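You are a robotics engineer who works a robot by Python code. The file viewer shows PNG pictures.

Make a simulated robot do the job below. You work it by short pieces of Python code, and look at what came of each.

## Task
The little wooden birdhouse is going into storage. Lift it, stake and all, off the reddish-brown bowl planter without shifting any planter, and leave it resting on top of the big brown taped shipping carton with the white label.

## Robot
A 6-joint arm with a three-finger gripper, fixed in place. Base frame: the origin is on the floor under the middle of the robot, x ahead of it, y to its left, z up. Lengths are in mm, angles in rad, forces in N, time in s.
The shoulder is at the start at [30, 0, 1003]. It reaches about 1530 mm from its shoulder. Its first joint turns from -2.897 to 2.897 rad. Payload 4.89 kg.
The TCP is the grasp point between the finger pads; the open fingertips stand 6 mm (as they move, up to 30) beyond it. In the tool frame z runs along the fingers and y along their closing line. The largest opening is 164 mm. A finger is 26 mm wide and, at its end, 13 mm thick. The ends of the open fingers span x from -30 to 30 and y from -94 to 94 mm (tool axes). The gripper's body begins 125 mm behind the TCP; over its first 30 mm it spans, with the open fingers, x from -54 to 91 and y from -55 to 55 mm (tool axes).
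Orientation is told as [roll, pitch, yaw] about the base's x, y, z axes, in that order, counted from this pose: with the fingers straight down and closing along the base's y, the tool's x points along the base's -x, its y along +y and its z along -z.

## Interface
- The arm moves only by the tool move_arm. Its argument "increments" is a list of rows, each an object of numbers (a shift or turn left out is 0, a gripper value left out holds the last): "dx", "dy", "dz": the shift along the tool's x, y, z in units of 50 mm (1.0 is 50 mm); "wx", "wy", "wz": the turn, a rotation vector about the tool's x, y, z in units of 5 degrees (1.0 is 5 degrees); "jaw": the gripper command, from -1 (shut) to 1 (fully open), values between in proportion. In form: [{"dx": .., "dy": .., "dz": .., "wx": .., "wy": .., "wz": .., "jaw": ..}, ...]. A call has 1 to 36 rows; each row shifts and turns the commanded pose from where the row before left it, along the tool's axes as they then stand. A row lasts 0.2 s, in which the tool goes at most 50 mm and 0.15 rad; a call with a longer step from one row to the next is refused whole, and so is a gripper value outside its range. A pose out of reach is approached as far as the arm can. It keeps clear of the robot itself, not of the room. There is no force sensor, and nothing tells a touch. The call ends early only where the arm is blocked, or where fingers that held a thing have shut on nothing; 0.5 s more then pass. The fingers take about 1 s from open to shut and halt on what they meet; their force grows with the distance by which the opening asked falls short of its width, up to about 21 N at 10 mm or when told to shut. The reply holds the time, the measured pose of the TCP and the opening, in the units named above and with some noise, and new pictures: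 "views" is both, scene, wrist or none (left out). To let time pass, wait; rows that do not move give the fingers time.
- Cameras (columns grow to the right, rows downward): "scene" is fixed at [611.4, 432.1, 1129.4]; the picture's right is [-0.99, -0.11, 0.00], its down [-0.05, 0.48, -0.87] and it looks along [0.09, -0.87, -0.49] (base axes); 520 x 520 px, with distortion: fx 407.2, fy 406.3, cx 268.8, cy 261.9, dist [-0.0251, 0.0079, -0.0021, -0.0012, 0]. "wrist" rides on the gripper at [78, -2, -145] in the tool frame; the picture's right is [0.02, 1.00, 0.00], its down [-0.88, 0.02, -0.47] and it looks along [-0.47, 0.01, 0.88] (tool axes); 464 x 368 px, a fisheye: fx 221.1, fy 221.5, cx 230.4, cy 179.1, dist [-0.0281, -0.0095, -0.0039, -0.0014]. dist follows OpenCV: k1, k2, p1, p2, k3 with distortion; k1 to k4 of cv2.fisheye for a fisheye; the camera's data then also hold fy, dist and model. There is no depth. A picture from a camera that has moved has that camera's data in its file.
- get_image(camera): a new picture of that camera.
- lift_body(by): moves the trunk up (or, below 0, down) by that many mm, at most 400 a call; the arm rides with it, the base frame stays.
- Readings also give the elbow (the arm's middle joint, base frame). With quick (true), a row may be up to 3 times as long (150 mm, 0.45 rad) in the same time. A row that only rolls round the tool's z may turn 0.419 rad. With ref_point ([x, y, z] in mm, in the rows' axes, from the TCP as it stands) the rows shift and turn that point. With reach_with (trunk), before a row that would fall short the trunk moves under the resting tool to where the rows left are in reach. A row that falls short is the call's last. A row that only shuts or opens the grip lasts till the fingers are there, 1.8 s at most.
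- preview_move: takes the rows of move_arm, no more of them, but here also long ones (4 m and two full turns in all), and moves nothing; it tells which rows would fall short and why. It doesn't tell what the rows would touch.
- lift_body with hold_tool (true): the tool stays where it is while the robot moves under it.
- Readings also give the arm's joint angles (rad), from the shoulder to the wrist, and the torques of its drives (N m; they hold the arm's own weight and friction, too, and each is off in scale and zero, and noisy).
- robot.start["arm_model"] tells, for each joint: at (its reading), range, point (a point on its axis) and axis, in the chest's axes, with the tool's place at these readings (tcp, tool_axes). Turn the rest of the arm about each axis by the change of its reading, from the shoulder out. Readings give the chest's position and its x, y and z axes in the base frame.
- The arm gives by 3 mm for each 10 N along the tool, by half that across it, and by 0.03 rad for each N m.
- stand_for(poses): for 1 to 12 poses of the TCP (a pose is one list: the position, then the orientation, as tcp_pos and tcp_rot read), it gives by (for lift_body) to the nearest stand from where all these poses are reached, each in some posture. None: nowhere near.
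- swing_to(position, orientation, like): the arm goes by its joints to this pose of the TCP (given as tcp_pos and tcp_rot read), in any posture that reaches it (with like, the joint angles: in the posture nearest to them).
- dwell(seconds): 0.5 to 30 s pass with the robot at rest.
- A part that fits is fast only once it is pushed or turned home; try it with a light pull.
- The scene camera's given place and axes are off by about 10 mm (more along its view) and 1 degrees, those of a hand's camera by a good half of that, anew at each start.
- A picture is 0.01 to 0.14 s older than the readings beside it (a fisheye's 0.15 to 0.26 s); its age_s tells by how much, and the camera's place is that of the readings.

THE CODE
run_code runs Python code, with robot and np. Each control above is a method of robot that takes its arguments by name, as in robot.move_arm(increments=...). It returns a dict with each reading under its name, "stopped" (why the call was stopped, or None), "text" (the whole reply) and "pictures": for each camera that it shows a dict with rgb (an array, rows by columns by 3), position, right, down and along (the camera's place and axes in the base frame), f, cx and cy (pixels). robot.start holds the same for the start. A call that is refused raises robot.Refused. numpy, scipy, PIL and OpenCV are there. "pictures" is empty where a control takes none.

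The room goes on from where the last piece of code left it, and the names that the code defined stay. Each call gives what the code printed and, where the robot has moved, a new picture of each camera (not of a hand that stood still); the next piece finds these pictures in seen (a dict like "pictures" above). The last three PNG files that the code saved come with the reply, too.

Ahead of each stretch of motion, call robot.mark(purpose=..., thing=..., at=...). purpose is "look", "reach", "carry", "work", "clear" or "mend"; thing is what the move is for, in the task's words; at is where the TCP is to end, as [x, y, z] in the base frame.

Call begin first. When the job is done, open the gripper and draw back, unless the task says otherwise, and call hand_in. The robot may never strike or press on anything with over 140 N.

Request:
begin()

```text
The code runs in /workdir/runs/start0.
t: 0.0
tcp_pos: [787.8, -376.1, 749.0]
tcp_rot: [0.0, -0.001, -0.001]
finger_gap: 163.3
joint angles: [0.461, 0.702, 0.0, 2.416, 0.0, 1.571, -0.461]
joint torques: [1.02, -47.97, 4.66, -16.99, 0.05, -0.36, 0.05]
elbow: [374.5, -170.3, 1454.9]
trunk travel left (down, up): [-50.0, 340.0]
chest position: [0.3, -0.3, 1002.6]
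chest axes: [[1.0, -0.0002, 0.0], [0.0002, 1.0, 0.0], [0.0, 0.0, 1.0]]
at 0 s; pictures: scene, wrist
```

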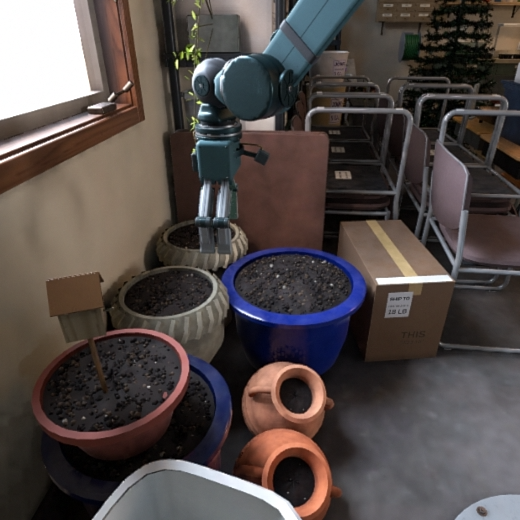

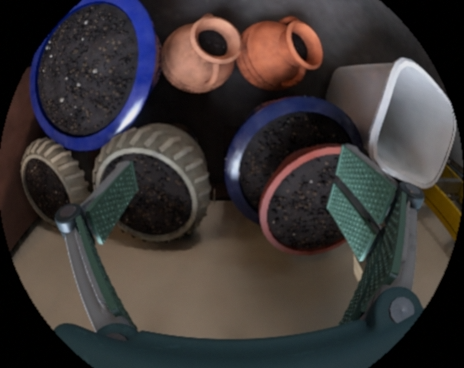

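```python
from PIL import Image
import cv2
s=robot.start
print({k:v for k,v in s.items() if k not in('pictures',)})
for k,p in s['pictures'].items():
    print(k,{a:b for a,b in p.items() if a!='rgb'})
sc=s['pictures']['scene']['rgb']
Image.fromarray(sc).resize((1300,1300),Image.LANCZOS).save('scene.png')
Image.fromarray(sc[250:470,10:230]).resize((1100,1100),Image.BICUBIC).save('bird.png')
Image.fromarray(s['pictures']['wrist']['rgb']).resize((1392,1104),Image.LANCZOS).save('wrist.png')
```

```text
{'stopped': None, 'text': 't: 0.0\ntcp_pos: [787.8, -376.1, 749.0]\ntcp_rot: [0.0, -0.001, -0.001]\nfinger_gap: 163.3\njoint angles: [0.461, 0.702, 0.0, 2.416, 0.0, 1.571, -0.461]\njoint torques: [1.02, -47.97, 4.66, -16.99, 0.05, -0.36, 0.05]\nelbow: [374.5, -170.3, 1454.9]\ntrunk travel left (down, up): [-50.0, 340.0]\nchest position: [0.3, -0.3, 1002.6]\nchest axes: [[1.0, -0.0002, 0.0], [0.0002, 1.0, 0.0], [0.0, 0.0, 1.0]]', 't': 0.0, 'tcp_pos': [787.8, -376.1, 749.0], 'tcp_rot': [0.0, -0.001, -0.001], 'finger_gap': 163.3, 'joint angles': [0.461, 0.702, 0.0, 2.416, 0.0, 1.571, -0.461], 'joint torques': [1.02, -47.97, 4.66, -16.99, 0.05, -0.36, 0.05], 'elbow': [374.5, -170.3, 1454.9], 'trunk travel left (down, up)': [-50.0, 340.0], 'chest position': [0.3, -0.3, 1002.6], 'chest axes': [[1.0, -0.0002, 0.0], [0.0002, 1.0, 0.0], [0.0, 0.0, 1.0]], 'arm_model': {'at': [0.46059, 0.70197, 0.0, 2.41501, 0.0, 1.5708, -0.46042], 'range': [[-2.86234, 2.86234], [-0.90757, 1.46608], [0.0, 0.0], [0.48869, 2.9147], [-2.86234, 2.86234], [-2.00713, 2.00713], [-3.00197, 3.00197]], 'point': [[30.0, 0.0, -178.0], [30.0, 0.0, 0.0], [132.9, -51.0, 135.8], [372.9, -170.1, 452.6], [698.6, -331.7, 43.6], [788.2, -376.2, 43.6], [788.2, -376.2, -21.4]], 'axis': [[0.0, 0.0, -1.0], [0.0, 0.0, 0.0], [0.0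, 0.0, 0.0], [0.0, 0.0, 0.0], [0.8958, -0.4444, 0.0], [0.4444, 0.8958, -0.0001], [0.0, -0.0001, -1.0]], 'slides': [False, False, False, False, False, False, False], 'tcp': [788.2, -376.2, -253.4], 'tool_axes': [[-1.0, 0.0002, 0.0], [0.0002, 1.0, -0.0001], [0.0, -0.0001, -1.0]]}}
scene {'position': array([ 611.4,  432.1, 1129.4]), 'right': array([-0.9943, -0.1065,  0.    ]), 'down': array([-0.0517,  0.483 , -0.8741]), 'along': array([ 0.0931, -0.8691, -0.4858]), 'f': 407.2, 'cx': 268.8, 'cy': 261.9, 'fy': 406.3, 'dist': array([-0.0251,  0.0079, -0.0021, -0.0012,  0.    ]), 'model': 'radial', 'age_s': 0.085}
wrist {'position': array([ 710.5, -379.5,  893.6]), 'right': array([-0.0208,  0.9998, -0.0017]), 'down': array([0.8805, 0.0192, 0.4736]), 'along': array([ 0.4735,  0.0083, -0.8807]), 'f': 221.1, 'cx': 230.4, 'cy': 179.1, 'fy': 221.5, 'dist': array([-0.0281, -0.0095, -0.0039, -0.0014]), 'model': 'fisheye', 'age_s': 0.196}
at 0 s; pictures: scene.png, bird.png, wrist.png
```

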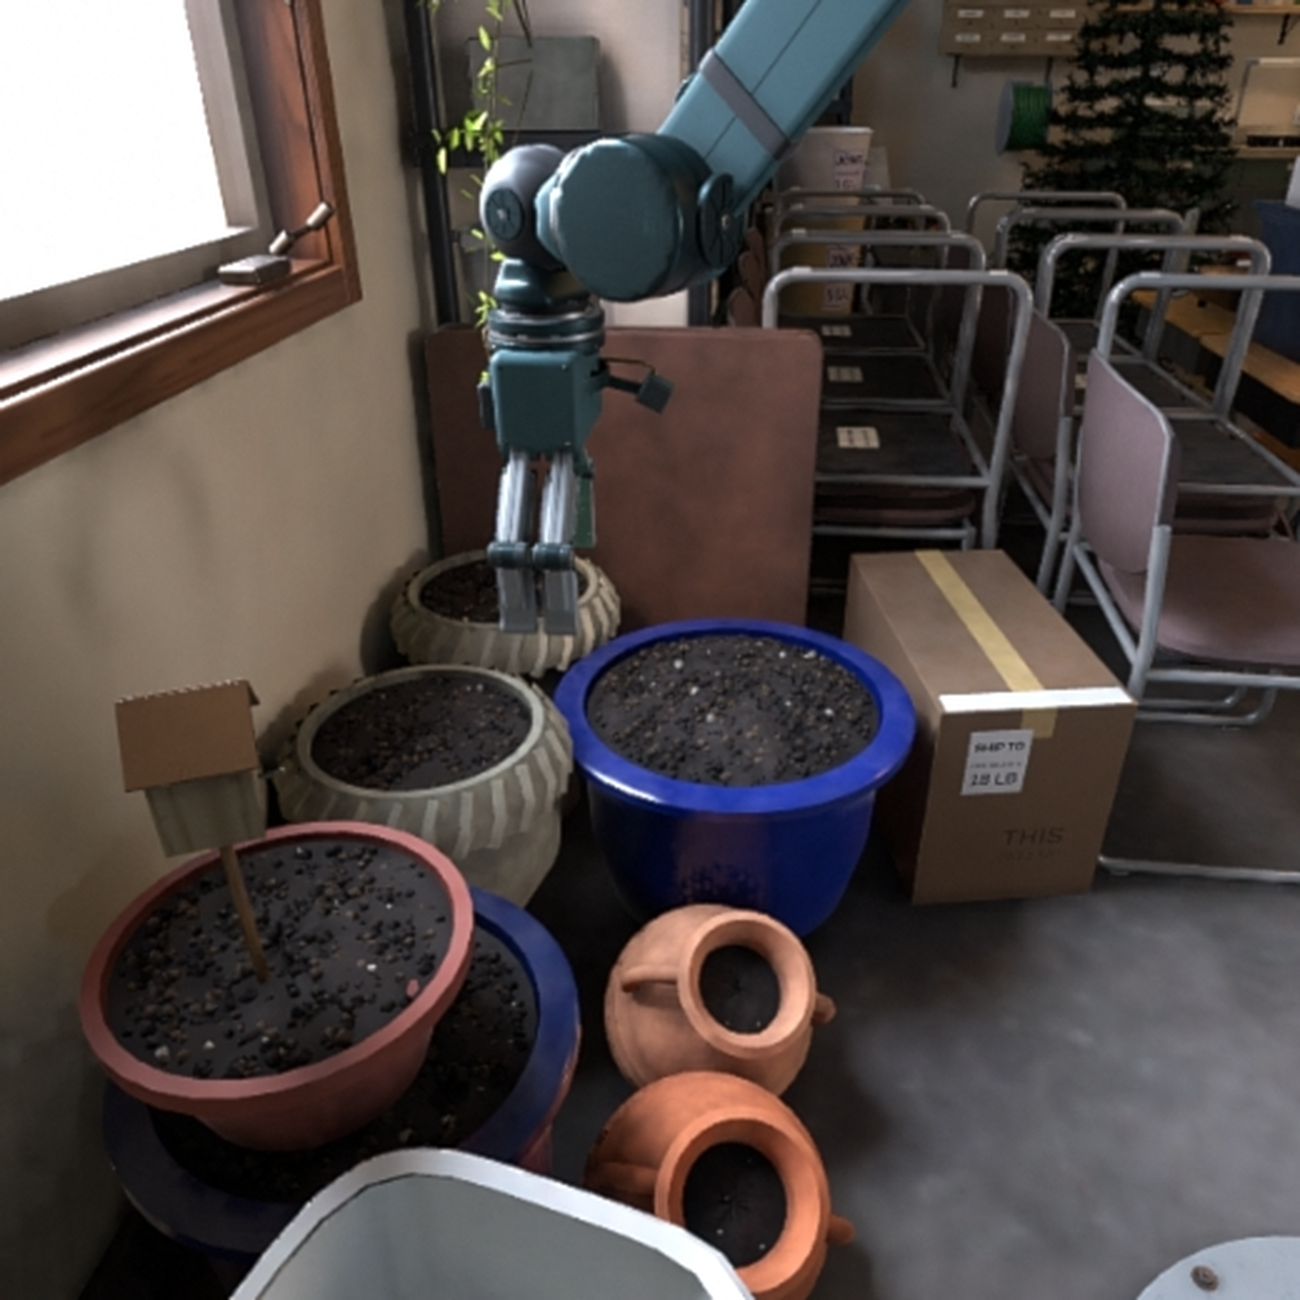

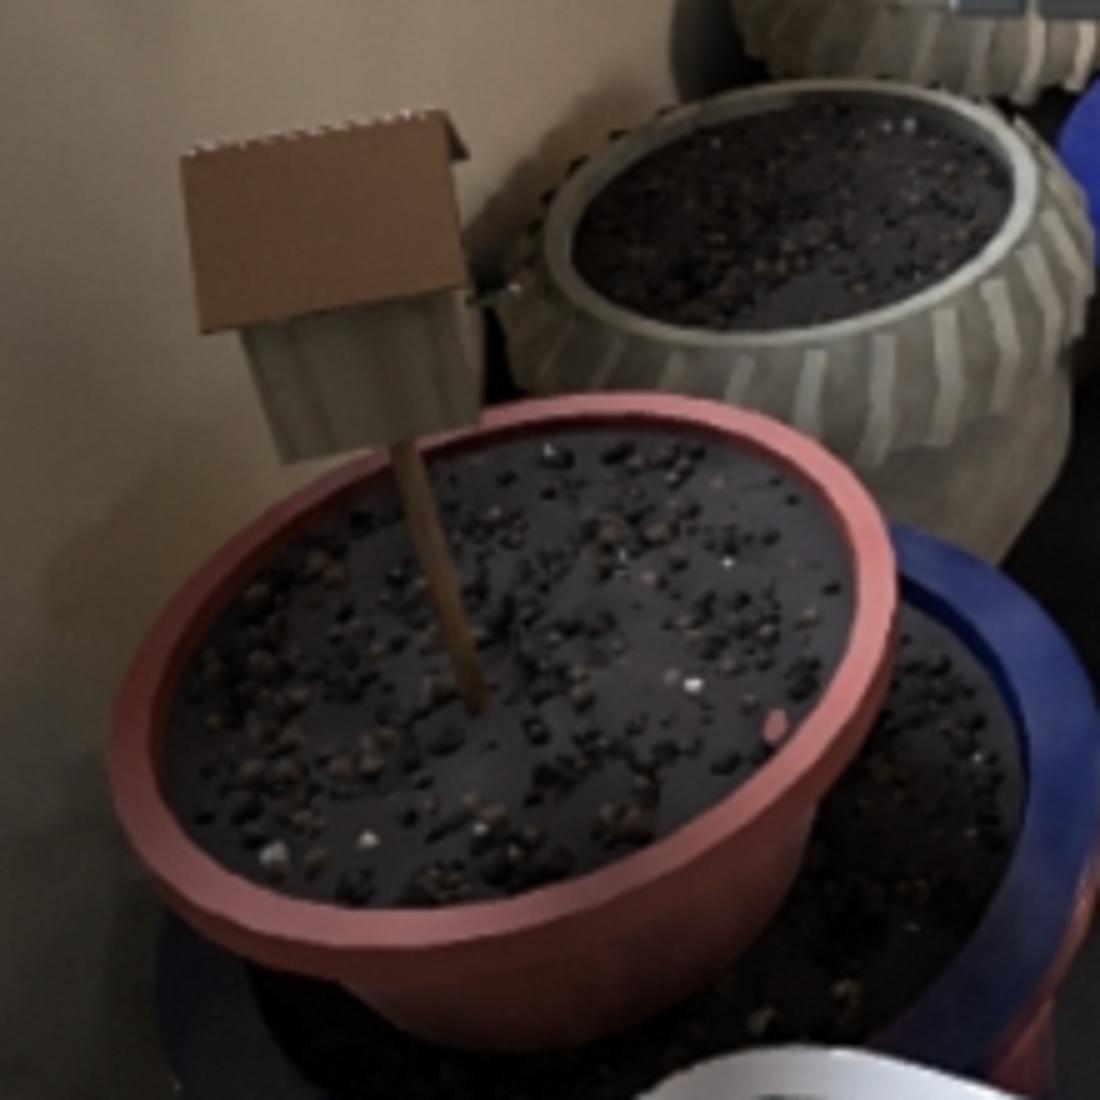

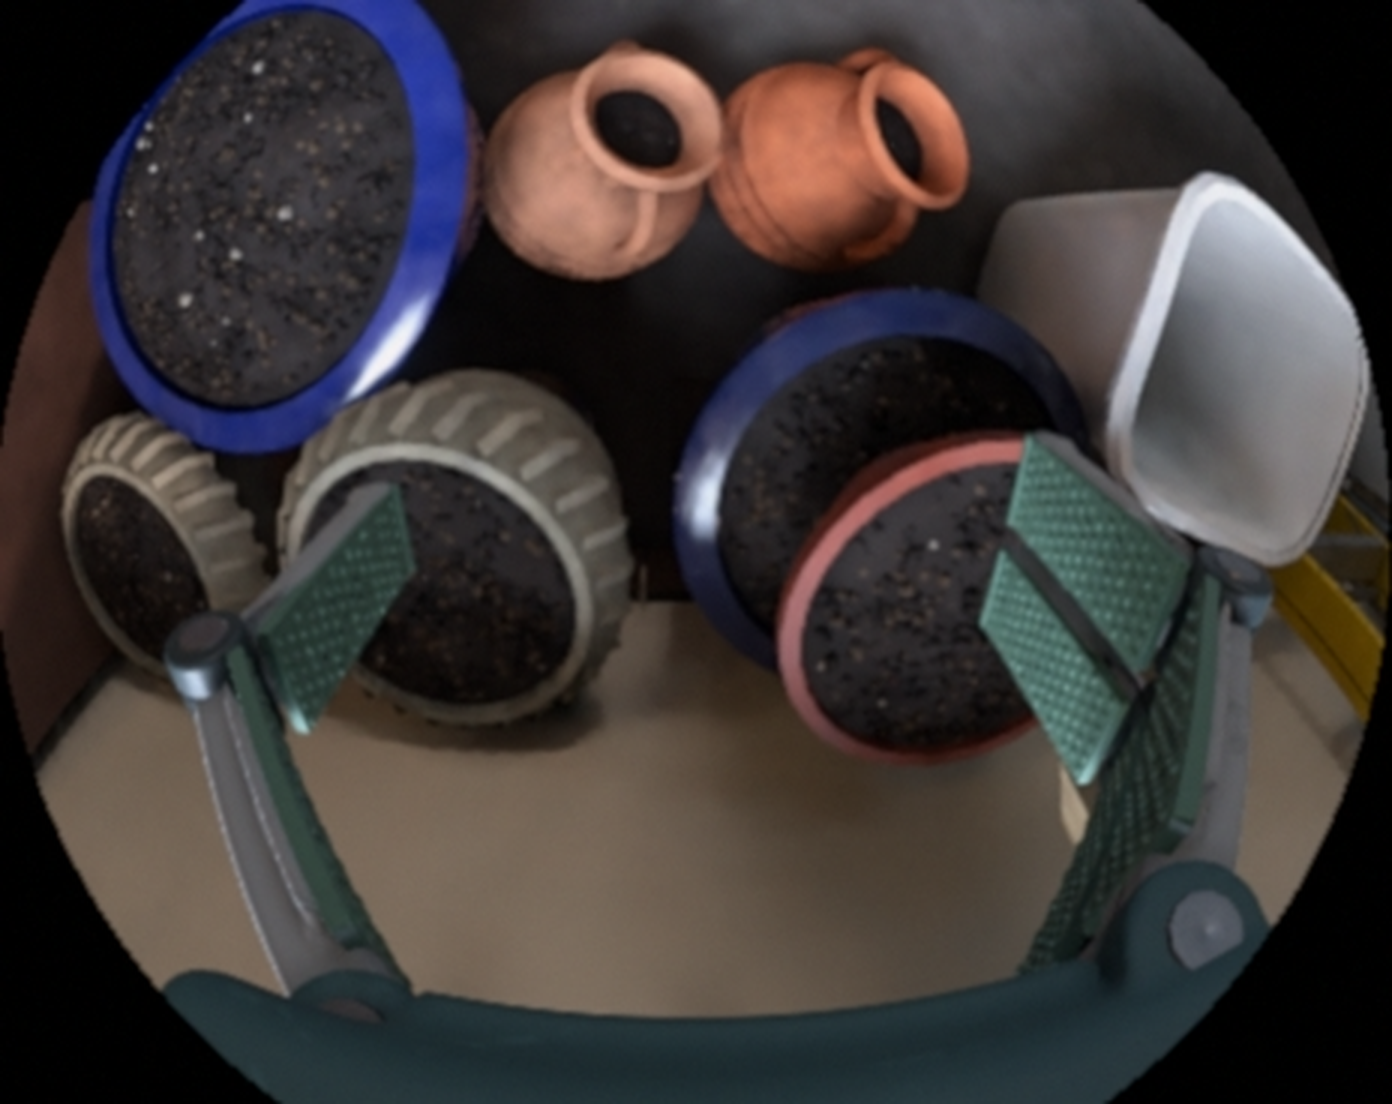

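```python
from scipy.spatial.transform import Rotation as Rot
from scipy.optimize import least_squares
def K(p): return np.array([[p['f'],0,p['cx']],[0,p['fy'],p['cy']],[0,0,1.]])
def Rc(p):
    M=np.array([p['right'],p['down'],p['along']]).T
    u,_,v=np.linalg.svd(M); return u@v
def ray(p,u,v):
    pt=np.array([[[u,v]]],float)
    if p['model']=='fisheye': n=cv2.fisheye.undistortPoints(pt,K(p),np.array(p['dist'],float))
    else: n=cv2.undistortPoints(pt,K(p),np.array(p['dist'],float))
    d=Rc(p)@np.array([n[0,0,0],n[0,0,1],1]); return np.array(p['position'],float),d/np.linalg.norm(d)
def proj(p,X):
    X=np.atleast_2d(np.array(X,float)); c=(X-p['position'])@Rc(p)
    if p['model']=='fisheye':
        r=np.hypot(c[:,0],c[:,1]); th=np.arctan2(r,c[:,2]); k=p['dist']
        td=th*(1+k[0]*th**2+k[1]*th**4+k[2]*th**6+k[3]*th**8)
        return np.c_[p['f']*td*c[:,0]/r+p['cx'],p['fy']*td*c[:,1]/r+p['cy']]
    o,_=cv2.projectPoints(c.reshape(-1,1,3),np.zeros(3),np.zeros(3),K(p),np.array(p['dist'],float)); return o[:,0]
def tri(*rays):
    A=np.zeros((3,3));b=np.zeros(3)
    for o,d in rays:
        M=np.eye(3)-np.outer(d,d);A+=M;b+=M@o
    X=np.linalg.solve(A,b)
    return X.round(1),[round(float(np.linalg.norm(np.cross(X-o,d))),1) for o,d in rays]
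def onz(p,u,v,z):
    o,d=ray(p,u,v); return (o+d*(z-o[2])/d[2]).round(1)
def avg(cam,n=8):
    ps=[robot.get_image(camera=cam)['pictures'][cam] for i in range(n)]
    p=dict(ps[-1]); p['rgb']=np.mean([q['rgb'].astype(float) for q in ps],0)
    p['position']=np.mean([q['position'] for q in ps],0)
    for k in('right','down','along'): p[k]=np.mean([q[k] for q in ps],0)
    return p
def crop(p,x0,y0,x1,y1,k,name,gamma=0.7,pts=None,lines=None):
    a=(np.clip(p['rgb'][y0:y1,x0:x1]/255.,0,1)**gamma*255).astype(np.uint8)
    a=cv2.resize(a,None,fx=k,fy=k,interpolation=cv2.INTER_CUBIC)
    st=10 if k>=5 else 20 if k>=3 else 50
    for x in range((x0+st-1)//st*st,x1,st):
        X=int((x-x0+.5)*k); cv2.line(a,(X,0),(X,8),(255,255,0),1); cv2.putText(a,str(x),(X-12,20),0,.38,(255,255,0),1)
    for y in range((y0+st-1)//st*st,y1,st):
        Y=int((y-y0+.5)*k); cv2.line(a,(0,Y),(8,Y),(255,255,0),1); cv2.putText(a,str(y),(10,Y+4),0,.38,(255,255,0),1)
    f=lambda q:(int(round((q[0]-x0+.5)*k)),int(round((q[1]-y0+.5)*k)))
    if pts is not None:
        for q in pts: cv2.circle(a,f(q),3,(0,255,0),-1)
    if lines is not None:
        for L in lines:
            for q,r in zip(L[:-1],L[1:]): cv2.line(a,f(q),f(r),(0,255,255),1)
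    Image.fromarray(a).save(name)
S0=avg('scene');W0=avg('wrist')
def sp(x,y): return ((x+.5)/2.5-.5,(y+.5)/2.5-.5)
def wp(x,y): return ((x+.5)/3-.5,(y+.5)/3-.5)
for n,a,b in [('bowl pebble',(372,967),(933,545)),('blue1',(711,717),(285,213)),('blue2',(679,664),(185,300)),('blue3',(828,713),(258,68)),('jug1',(745,979),(648,120)),('jug2',(740,1205),(914,135))]:
    print(n,tri(ray(S0,*sp(*a)),ray(W0,*wp(*b))))
crop(S0,30,255,140,405,8,'a.png')
crop(S0,320,200,480,380,6,'b.png')
crop(W0,240,120,420,320,6,'c.png')
```

```text
bowl pebble (array([ 946.3, -184.3,  454.1]), [2.1, 2.1])
blue1 (array([ 680.2, -722.6,  393.2]), [3.3, 3.3])
blue2 (array([ 737.2, -857.2,  395.7]), [3.1, 3.1])
blue3 (array([ 523.2, -768.5,  381.7]), [2.3, 2.3])
jug1 (array([ 615.5, -425.1,  221.5]), [2.6, 2.6])
jug2 (array([ 607. , -154.3,  207.3]), [2.7, 2.7])
at 0 s; pictures: a.png, b.png, c.png
```

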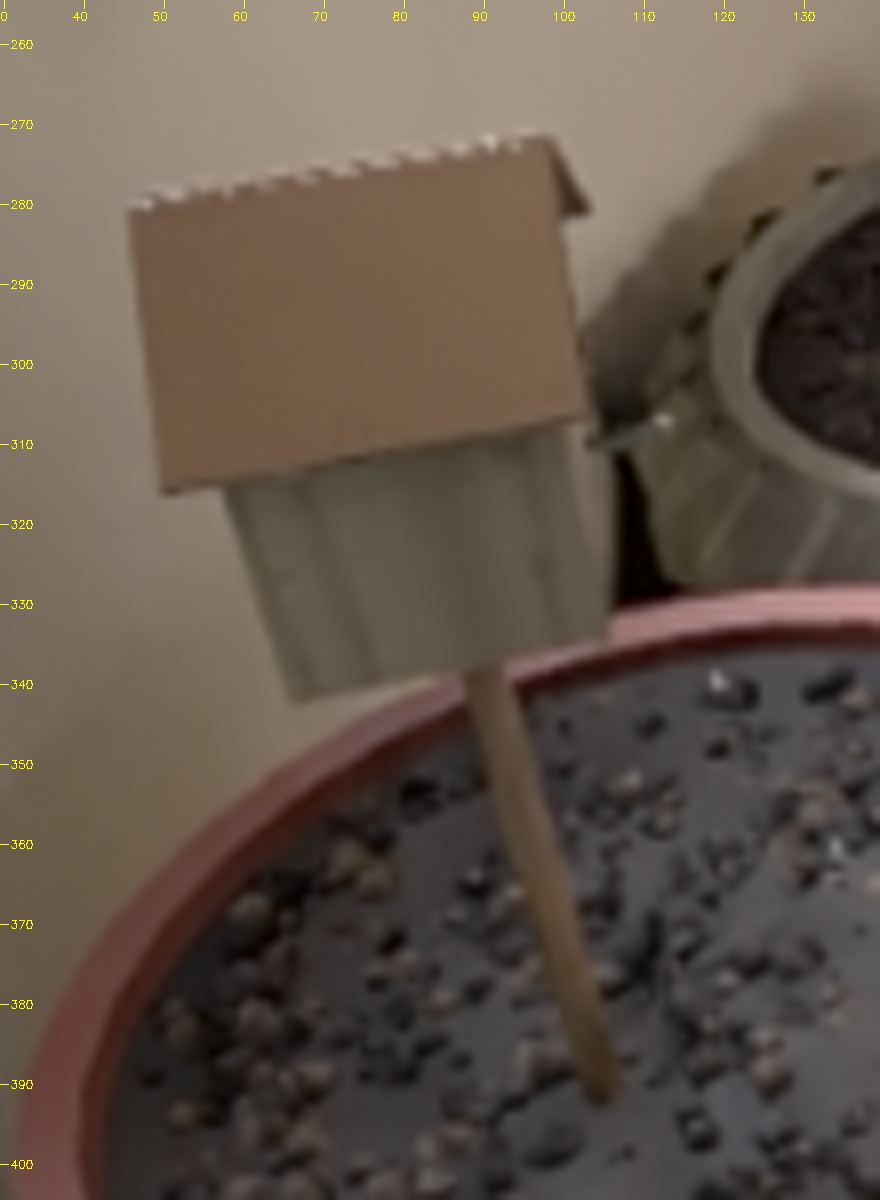

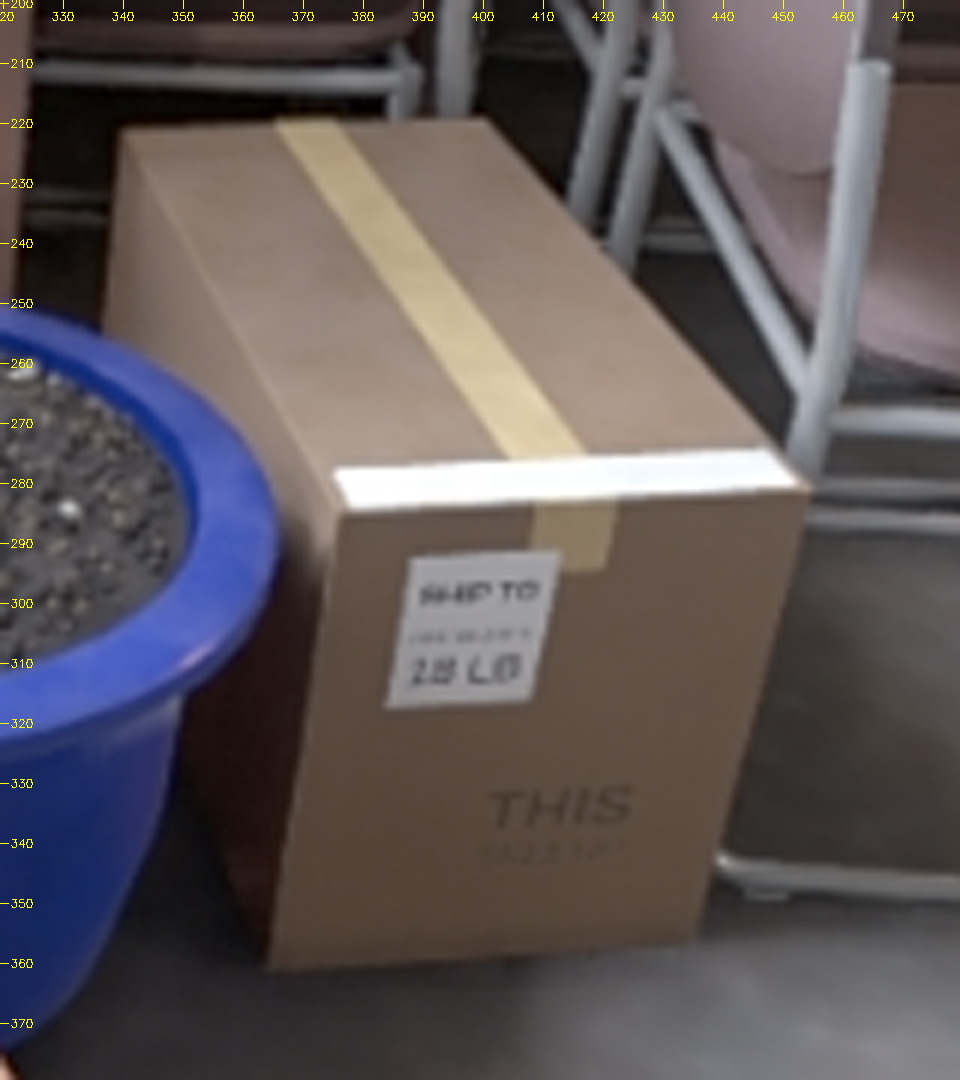

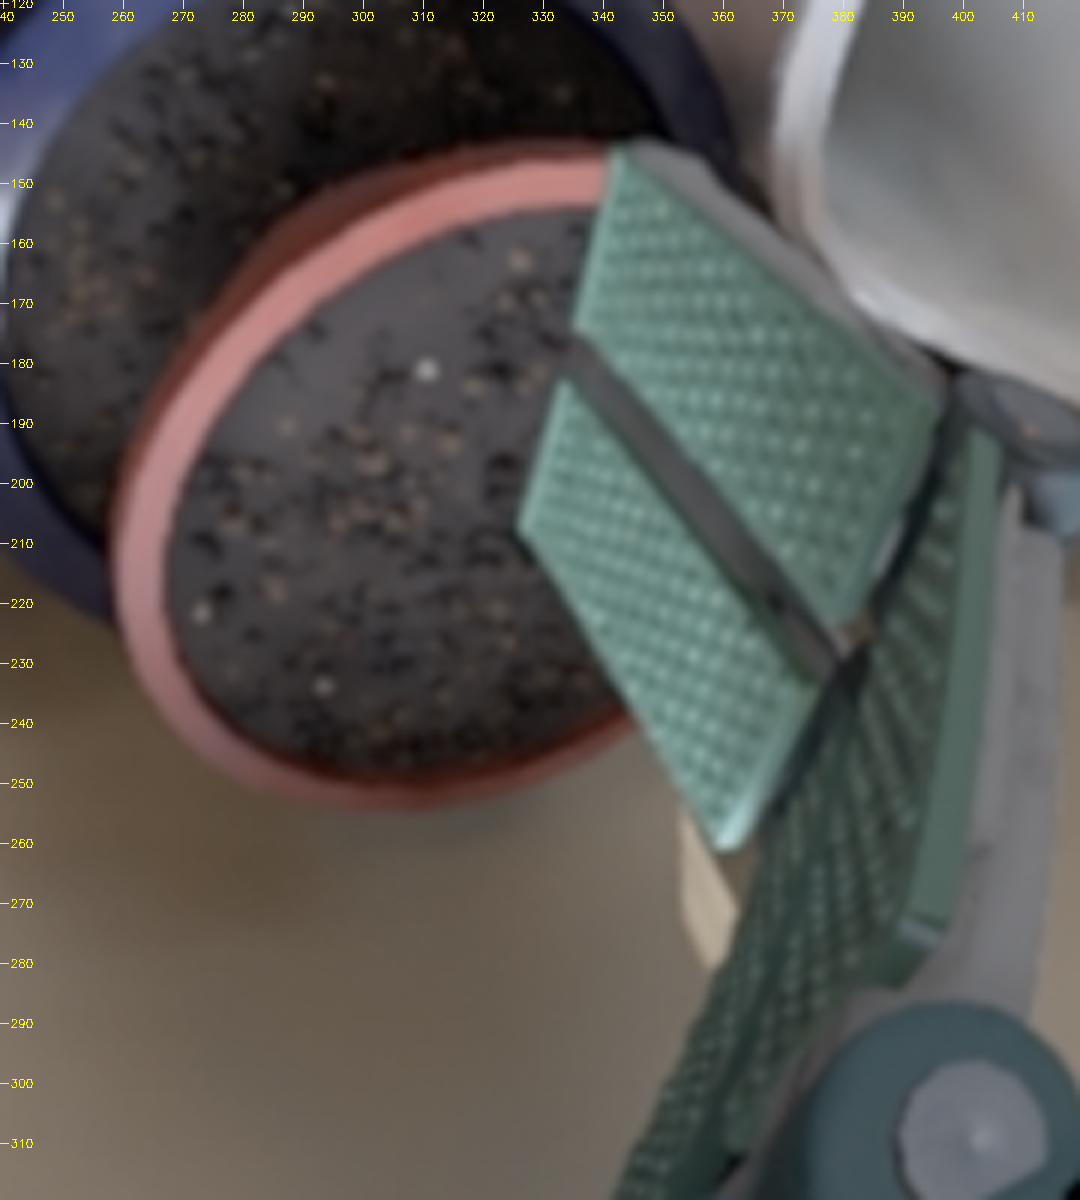

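```python
for a,b in [((119.2,339.7),(273,221.5)),((134,360.8),(302,206))]:
    print(tri(ray(S0,*a),ray(W0,*b)))
base=onz(S0,105,391,450);print('stake base',base)
# house model fit
def house(q):
    x,y,yaw,zb,a,b,zr,ze,L,E=q
    R=Rot.from_euler('z',yaw).as_matrix()
    P=np.array([[L,0,zr],[-L,0,zr],[L,E,ze],[-L,E,ze],[-L,-E,ze],[a,b,zb],[-a,b,zb],[-a,-b,zb]])
    return P@R.T+[x,y,0]
obs=np.array([[45.5,280],[98,271.5],[49.7,316.3],[102.7,306.3],[103.5,281],[66,342.3],[105.7,334],[107,316]])
def res(q):
    w=np.ones((8,1));w[7]=.1
    return np.r_[((proj(S0,house(q))-obs)*w).ravel(),(q[:2]-base[:2])]
r=least_squares(res,[base[0],base[1],0,600,40,40,730,680,50,50]);print(r.x.round(2),r.fun.round(1))
# carton
c1=onz(S0,364.3,361,0);c2=onz(S0,435.5,356.3,0);print(c1,c2)
for z in (300,320,340,360):
    print(z,[onz(S0,*u,z) for u in [(376.5,285),(454.5,281),(400.5,219.3),(339.5,221)]])
# bowl rim
for u in [(32,400),(188,368),(135,328.5),(90,438),(55,354),(170,408)]: print(onz(S0,*u,470))
# wall: floor line in wrist
print([onz(W0,*u,100) for u in [(215,200),(228,200)]])
```

```text
(array([1038.6, -273.9,  499.2]), [5.0, 5.0])
(array([ 983.9, -212.7,  500.5]), [2.8, 2.8])
stake base [1036.2 -163.4  450. ]
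[ 1.03684e+03 -1.62940e+02  4.40000e-01  6.26000e+02  3.56600e+01
  3.39900e+01  7.46170e+02  6.98300e+02  4.46400e+01  4.72000e+01] [ 0.4 -0.3  0.2  0.1  0.1 -0.3  0.5  0.3 -0.  -0.1 -0.  -0.3  0.1  0.3
 -0.1 -0.2  0.6  0.5]
[ 363.1 -819.3    0. ] [  73.  -875.5    0. ]
300 [array([ 342.6, -914.4,  300. ]), array([  36., -975.,  300.]), array([  139.5, -1576.6,   300. ]), array([  455.9, -1520.1,   300. ])]
320 [array([ 349.1, -881.9,  320. ]), array([  49.9, -941. ,  320. ]), array([  150.8, -1528.2,   320. ]), array([  459.7, -1473. ,   320. ])]
340 [array([ 355.5, -849.4,  340. ]), array([  63.8, -907.1,  340. ]), array([  162.2, -1479.7,   340. ]), array([  463.4, -1425.9,   340. ])]
360 [array([ 362., -817.,  360.]), array([  77.7, -873.2,  360. ]), array([  173.6, -1431.3,   360. ]), array([  467.2, -1378.8,   360. ])]
[1163.6 -104.6  470. ]
[ 867.2 -233.1  470. ]
[1043.  -357.9  470. ]
[998.9 -31.  470. ]
[1194.6 -242.9  470. ]
[ 871.8 -117.3  470. ]
[array([1240.9, -436.3,  100. ]), array([1239.4, -380.2,  100. ])]
at 0 s; pictures: none, as the robot has not moved
```

```python
print(tri(ray(S0,119.2,339.7),ray(W0,293.5,233.7)))
sr=[(32,400),(189,368),(135,328.3),(55,354),(90,338.3),(170,336)]
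wr=[(258.5,213),(340,146),(320,147.5),(291,159),(270,182),(265,237),(280,250),(310,253)]
def res(q):
    return [np.linalg.norm(onzf(S0,*u,q[2])[:2]-q[:2])-q[3] for u in sr]+[np.linalg.norm(onzf(W0,*u,q[2])[:2]-q[:2])-q[3] for u in wr]
def onzf(p,u,v,z):
    o,d=ray(p,u,v); return (o+d*(z-o[2])/d[2])
r2=least_squares(res,[1030,-180,470,170]);print(r2.x.round(1),r2.fun.round(1))
R0=np.diag([-1.,1,-1])
def Rrpy(r): return Rot.from_euler('xyz',r).as_matrix()@R0
def rpy(R): return Rot.from_matrix(R@R0.T).as_euler('xyz')
def Rtool(yaw,down): # approach azimuth, angle under the horizontal
    return Rrpy([0,-(np.pi/2-down),yaw])
def rows_from(poses,p0,Rs,jaw=None):
    out=[]
    for i,(p,R) in enumerate(poses):
        d=Rs.T@(np.array(p)-p0)/50; w=np.degrees(Rot.from_matrix(Rs.T@R).as_rotvec())/5
        row=dict(zip(['dx','dy','dz','wx','wy','wz'],map(float,np.r_[d,w])))
        if jaw is not None: row['jaw']=float(jaw if np.isscalar(jaw) else jaw[i])
        out.append(row);p0=np.array(p,float);Rs=R
    return out
def ease(n,a=0.25):
    t=(np.arange(n)+.5)/n; v=np.minimum(1,np.minimum(t,1-t)/a); return np.cumsum(v)/v.sum()
def line(p0,Ra,p1,Rb,n):
    w=Rot.from_matrix(Ra.T@Rb).as_rotvec()
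    return [(np.array(p0)+(np.array(p1)-p0)*s,Ra@Rot.from_rotvec(w*s).as_matrix()) for s in ease(n)]
P=np.array(s['tcp_pos']);Rn=Rrpy(s['tcp_rot'])
yaw=0.44;H=np.array([1037,-163,660.]);ap=np.array([np.cos(yaw),np.sin(yaw),0])
Rg=Rtool(yaw,np.radians(12));pre=H-ap*170+[0,0,25]
rows=rows_from(line(P,Rn,pre,Rg,16),P,Rn,1)
print(pre,robot.preview_move(increments=rows)['text'])
print(robot.stand_for(poses=[list(H)+list(rpy(Rtool(yaw,0.03))),list(H+[0,0,180])+list(rpy(Rtool(yaw,0.03))),[285,-1210,400]+list(rpy(Rtool(-1.4,1.7)))])['text'])
```

```text
(array([1023.4, -235. ,  542.5]), [7.1, 7.1])
[ 996.2 -156.8  507.3  156.9] [  2.3  -6.2   1.9  15.4   0.5  -1.3  -1.2   1.7   1.7   4.4   0.1  -3.
  -3.8 -12.5]
[ 883.19221725 -235.40970906  685.        ] would fall short: row 12, 13, 14, 15 (row 12: joint 3 at its end (1 is at the shoulder); short by 5.0 mm and 0.035 rad; no clear posture reaches the last pose from here; it does with the tool turned by [-0.105, 0.244, 0.0] rad about the base axes; with reach_with the robot looks for a place from which the rows are in reach)
by: None
at 0 s; pictures: scene, wrist
```

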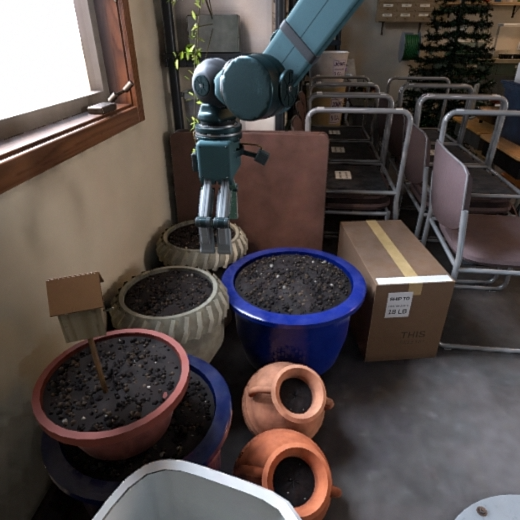

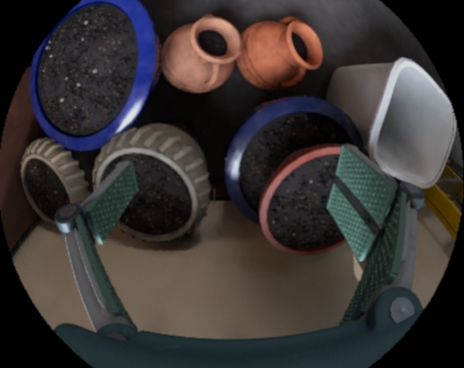

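```python
crop(S0,20,315,200,475,6,'a.png')
# top-down warps
def warp(p,z,x0=820,x1=1220,y0=-380,y1=20,k=1.2):
    xs=np.arange(x0,x1,1/k);ys=np.arange(y0,y1,1/k);X,Y=np.meshgrid(xs,ys)
    uv=proj(p,np.c_[X.ravel(),Y.ravel(),np.full(X.size,z)]).astype(np.float32).reshape(X.shape+(2,))
    return (np.clip(cv2.remap(p['rgb'].astype(np.float32),uv[...,0],uv[...,1],cv2.INTER_CUBIC)/255,0,1)**.6*255).astype(np.uint8)
Image.fromarray(np.vstack([np.hstack([warp(S0,z),warp(W0,z)]) for z in(455,500)])).save('b.png')
def sf(p,R): return robot.stand_for(poses=[list(map(float,p))+list(map(float,rpy(R)))])['text']
for dn in (0,10,20,30,45):
    print('grasp',dn,[sf([1000,-130,z],Rtool(.44,np.radians(dn))) for z in (660,700,850)])
for dn in (60,75,90,100,110):
    print('place',dn,[sf([285,y,400],Rtool(-1.4,np.radians(dn))) for y in (-950,-1050,-1150,-1210)])
```

```text
code5:11: UserWarning: Gimbal lock detected. Setting third angle to zero since it is not possible to uniquely determine all angles.
  print('grasp',dn,[sf([1000,-130,z],Rtool(.44,np.radians(dn))) for z in (660,700,850)])
grasp 0 ['by: None', 'by: None', 'by: 0.0']
grasp 10 ['by: None', 'by: 0.0', 'by: 0.0']
grasp 20 ['by: 0.0', 'by: 0.0', 'by: 0.0']
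grasp 30 ['by: 0.0', 'by: 0.0', 'by: 0.0']
grasp 45 ['by: 0.0', 'by: 0.0', 'by: 0.0']
place 60 ['by: 0.0', 'by: 0.0', 'by: 0.0', 'by: None']
place 75 ['by: 0.0', 'by: 0.0', 'by: None', 'by: None']
place 90 ['by: 0.0', 'by: 0.0', 'by: None', 'by: None']
place 100 ['by: 0.0', 'by: None', 'by: None', 'by: None']
place 110 ['by: None', 'by: None', 'by: None', 'by: None']
at 0 s; pictures: scene, wrist, a.png, b.png
```

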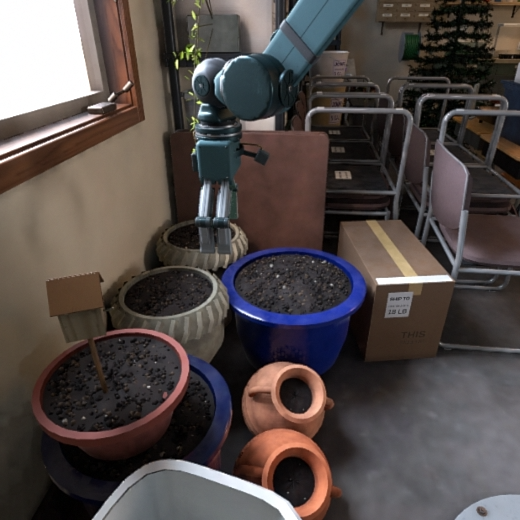

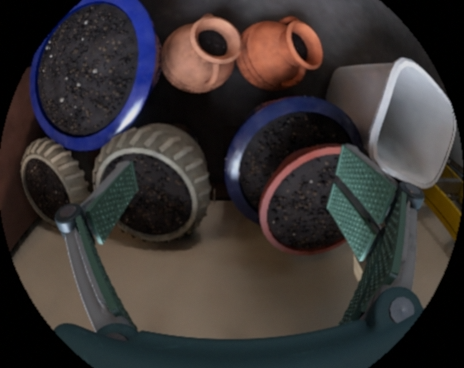

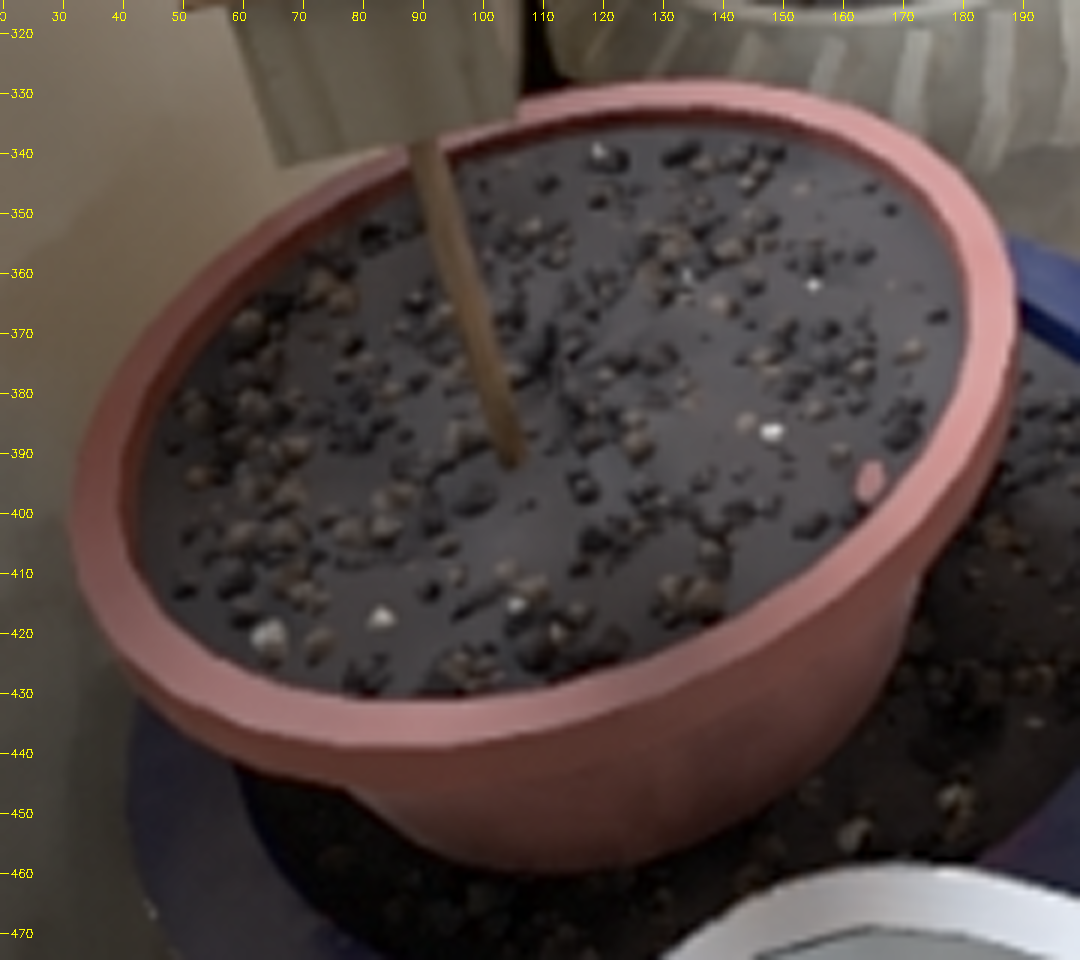

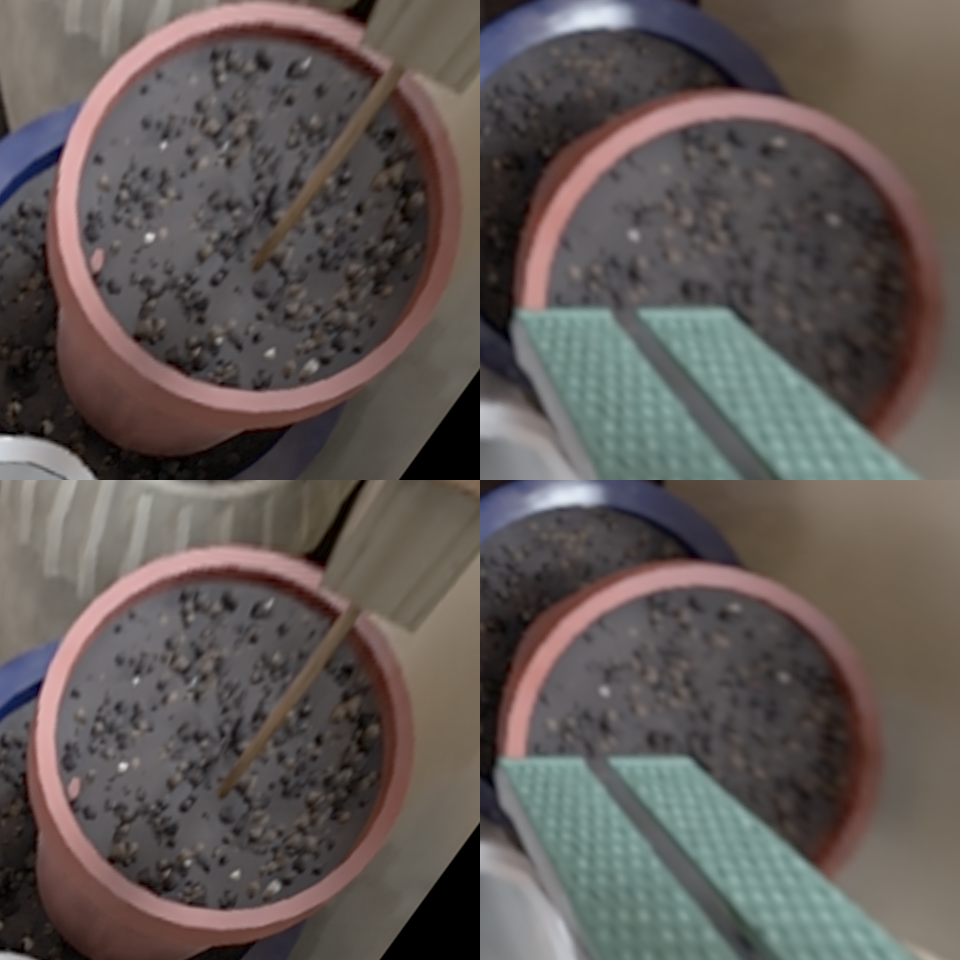

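```python
print(tri(ray(S0,155,362),ray(W0,310.8,181)))
base=onz(S0,105,391,505);print('stake base',base)
def res(q):
    w=np.ones((8,1));w[7]=.1
    return np.r_[((proj(S0,house(q))-obs)*w).ravel(),(q[:2]-base[:2])]
r=least_squares(res,[base[0],base[1],0.4,660,35,35,770,730,45,45]);q0=r.x;print(np.round(q0,2).tolist())
print('yaw sd',np.sqrt(np.diag(np.linalg.inv(r.jac.T@r.jac))).round(3)*.4)
def onx(p,u,v,x):
    o,d=ray(p,u,v); return (o+d*(x-o[0])/d[0]).round(1)
print('floor line',onz(W0,220,183,0))
for x in (1180,1210): print([onx(S0,*u,x) for u in [(144,120),(0,194),(0,163),(130,84),(100,108)]])
crop(W0,170,150,270,250,8,'a.png',gamma=.4)
def ik(p,R,cz=1002.6):
    w=np.array(p)-297*R[:,2]-[30,0,cz]; az=np.arctan2(w[1],w[0]); rr=np.hypot(w[0],w[1])-100; D=np.hypot(rr,w[2]); a=np.arctan2(rr,w[2])
    j2=a-np.arccos((592.8**2+D*D-547.2**2)/(2*592.8*D)); j4=a+np.arccos((547.2**2+D*D-592.8**2)/(2*547.2*D))
    M=Rot.from_euler('z',-az).as_matrix()@R@Rtool(0,0).T
    e=Rot.from_matrix(M).as_euler('XYX')
    return np.round([-az,j2,j4,*e],2)
print(ik(P,Rn))
Fz=np.diag([-1.,-1,1])
yaw=q0[2];phi=np.radians(42)
Rg=Rtool(yaw+np.pi/2,phi)@Fz
apex=np.array([q0[0],q0[1],q0[6]])
G=apex-20*Rg[:,0]+5*Rg[:,2];pre=G-110*Rg[:,2]
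print(G,pre,ik(G,Rg),ik(pre,Rg),'wrist',G-297*Rg[:,2],pre-297*Rg[:,2])
print(ik([255,-1030,415],Rtool(-1.4,np.radians(41))))
```

```text
(array([ 925.5, -205.6,  505. ]), [4.6, 4.6])
stake base [1001.8 -115.2  505. ]
[1002.43, -114.75, 0.44, 666.65, 32.78, 31.09, 777.2, 733.19, 41.03, 43.36]
yaw sd [0.3012 0.3528 0.0072 1.9752 0.4852 2.62   0.576  0.5628 0.2856 0.8108]
floor line [1212.5 -418.8    0. ]
[array([1180. , -940.3,  883.7]), array([1180. , -223.4,  876.4]), array([1180. , -247.4,  927.5]), array([1180. , -871.1, 1002.2]), array([1180. , -656.9,  963.3])]
[array([ 1210. , -1012.7,   870.7]), array([1210. , -257.9,  863. ]), array([1210. , -283.2,  916.9]), array([1210. , -939.9,  995.5]), array([1210. , -714.4,  954.6])]
[ 0.46  0.7   2.42  0.    1.57 -0.46]
[1006.56266753 -123.48827499  758.98717158] [1041.5021087  -197.39113457  832.59153828] [0.29 1.17 2.1  0.69 2.09 1.03] [0.34 1.22 1.9  0.67 2.12 0.98] wrist [1100.89915867 -323.02599586  957.71896167] [1135.83859984 -396.92885544 1031.32332837]
[ 1.34  1.34  2.86 -0.06  0.72  0.09]
at 0 s; pictures: a.png
```

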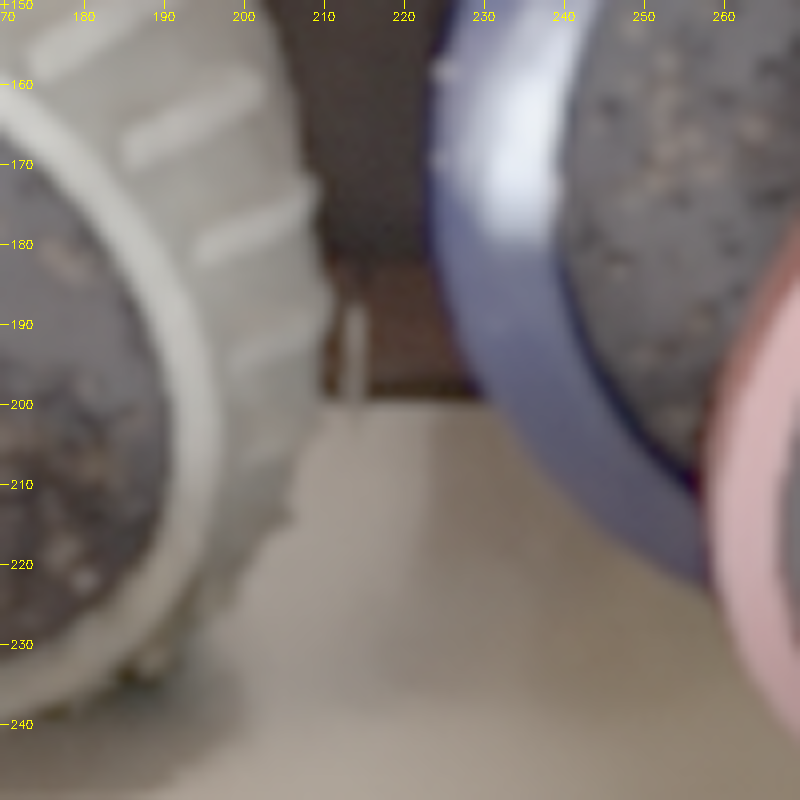

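```python
phi=np.radians(40);Rg=Rtool(yaw,phi);ap=np.array([np.cos(yaw),np.sin(yaw),0])
G=np.array([q0[0],q0[1],q0[7]])-12*ap;pre=G-100*Rg[:,2]
print(G,pre,ik(pre,Rg),ik(G,Rg),ik(G+[0,0,160],Rg))
for az in(-82,-86,-90): print(ik([265,-1020,415],Rtool(np.radians(az),np.radians(43))@Fz))
rows=rows_from(line(P,Rn,pre,Rg,11),P,Rn,1)
print(robot.preview_move(increments=rows)['text'])
```

```text
[ 991.58222792 -119.87785219  733.1882174 ] [ 922.32755756 -152.61974465  797.46697837] [ 0.35  0.67  2.64  0.7   1.   -1.  ] [ 0.28  0.82  2.66  0.67  0.96 -0.94] [ 0.28  0.58  2.43  0.67  0.96 -0.94]
[ 1.32  1.33  2.86 -0.12  0.76 -2.98]
[ 1.3   1.33  2.85 -0.21  0.77 -2.86]
[ 1.29  1.34  2.84 -0.29  0.79 -2.74]
every row is in reach
at 0 s; pictures: scene, wrist
```

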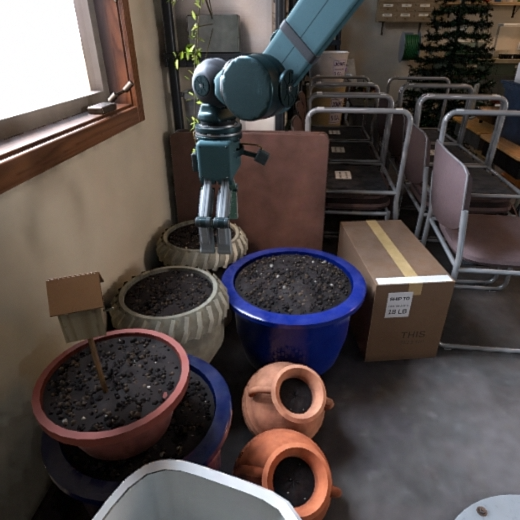

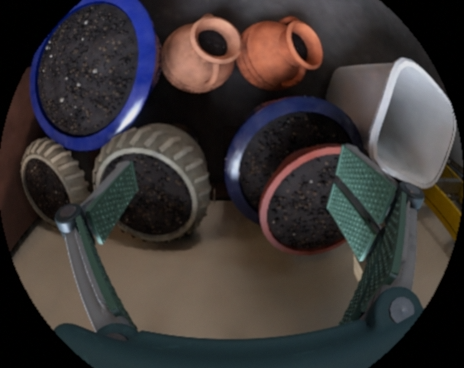

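```python
robot.mark(purpose="reach",thing="little wooden birdhouse",at=[float(v) for v in G])
m=robot.move_arm(increments=rows);print(m['text'])
Pc,Rcm=pre.copy(),Rg.copy()
W1=avg('wrist');S1=avg('scene')
def hlines(q,stake=165):
    x,y,yaw,zb,a,b,zr,ze,L,E=q
    R=Rot.from_euler('z',yaw).as_matrix()
    Ls=[[[L,0,zr],[-L,0,zr],[-L,E,ze],[L,E,ze],[L,0,zr],[L,-E,ze],[-L,-E,ze],[-L,0,zr]],[[a,b,zb],[-a,b,zb],[-a,-b,zb]],[[0,0,zb],[0,0,zb-stake]]]
    return [np.array(l)@R.T+[x,y,0] for l in Ls]
crop(W1,120,60,340,330,4,'a.png',lines=[proj(W1,l) for l in hlines(q0)])
crop(W1,150,90,310,310,6,'b.png')
```

```text
t: 2.7
tcp_pos: [923.3, -152.8, 798.6]
tcp_rot: [-0.004, -0.866, 0.443]
finger_gap: 163.3
joint angles: [0.347, 0.667, 0.0, 2.635, 0.696, 1.002, -1.002]
joint torques: [0.82, -44.75, 4.19, -14.37, 1.65, -1.18, 0.28]
elbow: [374.6, -124.3, 1469.4]
joints allow a turn about the tool's z of: [4.014, -1.92]
trunk travel left (down, up): [-50.0, 340.0]
chest position: [0.3, -0.3, 1002.7]
chest axes: [[1.0, 0.0, 0.0], [0.0, 1.0, 0.0], [0.0, 0.0, 1.0]]
at 3 s; pictures: scene, wrist, a.png, b.png
```

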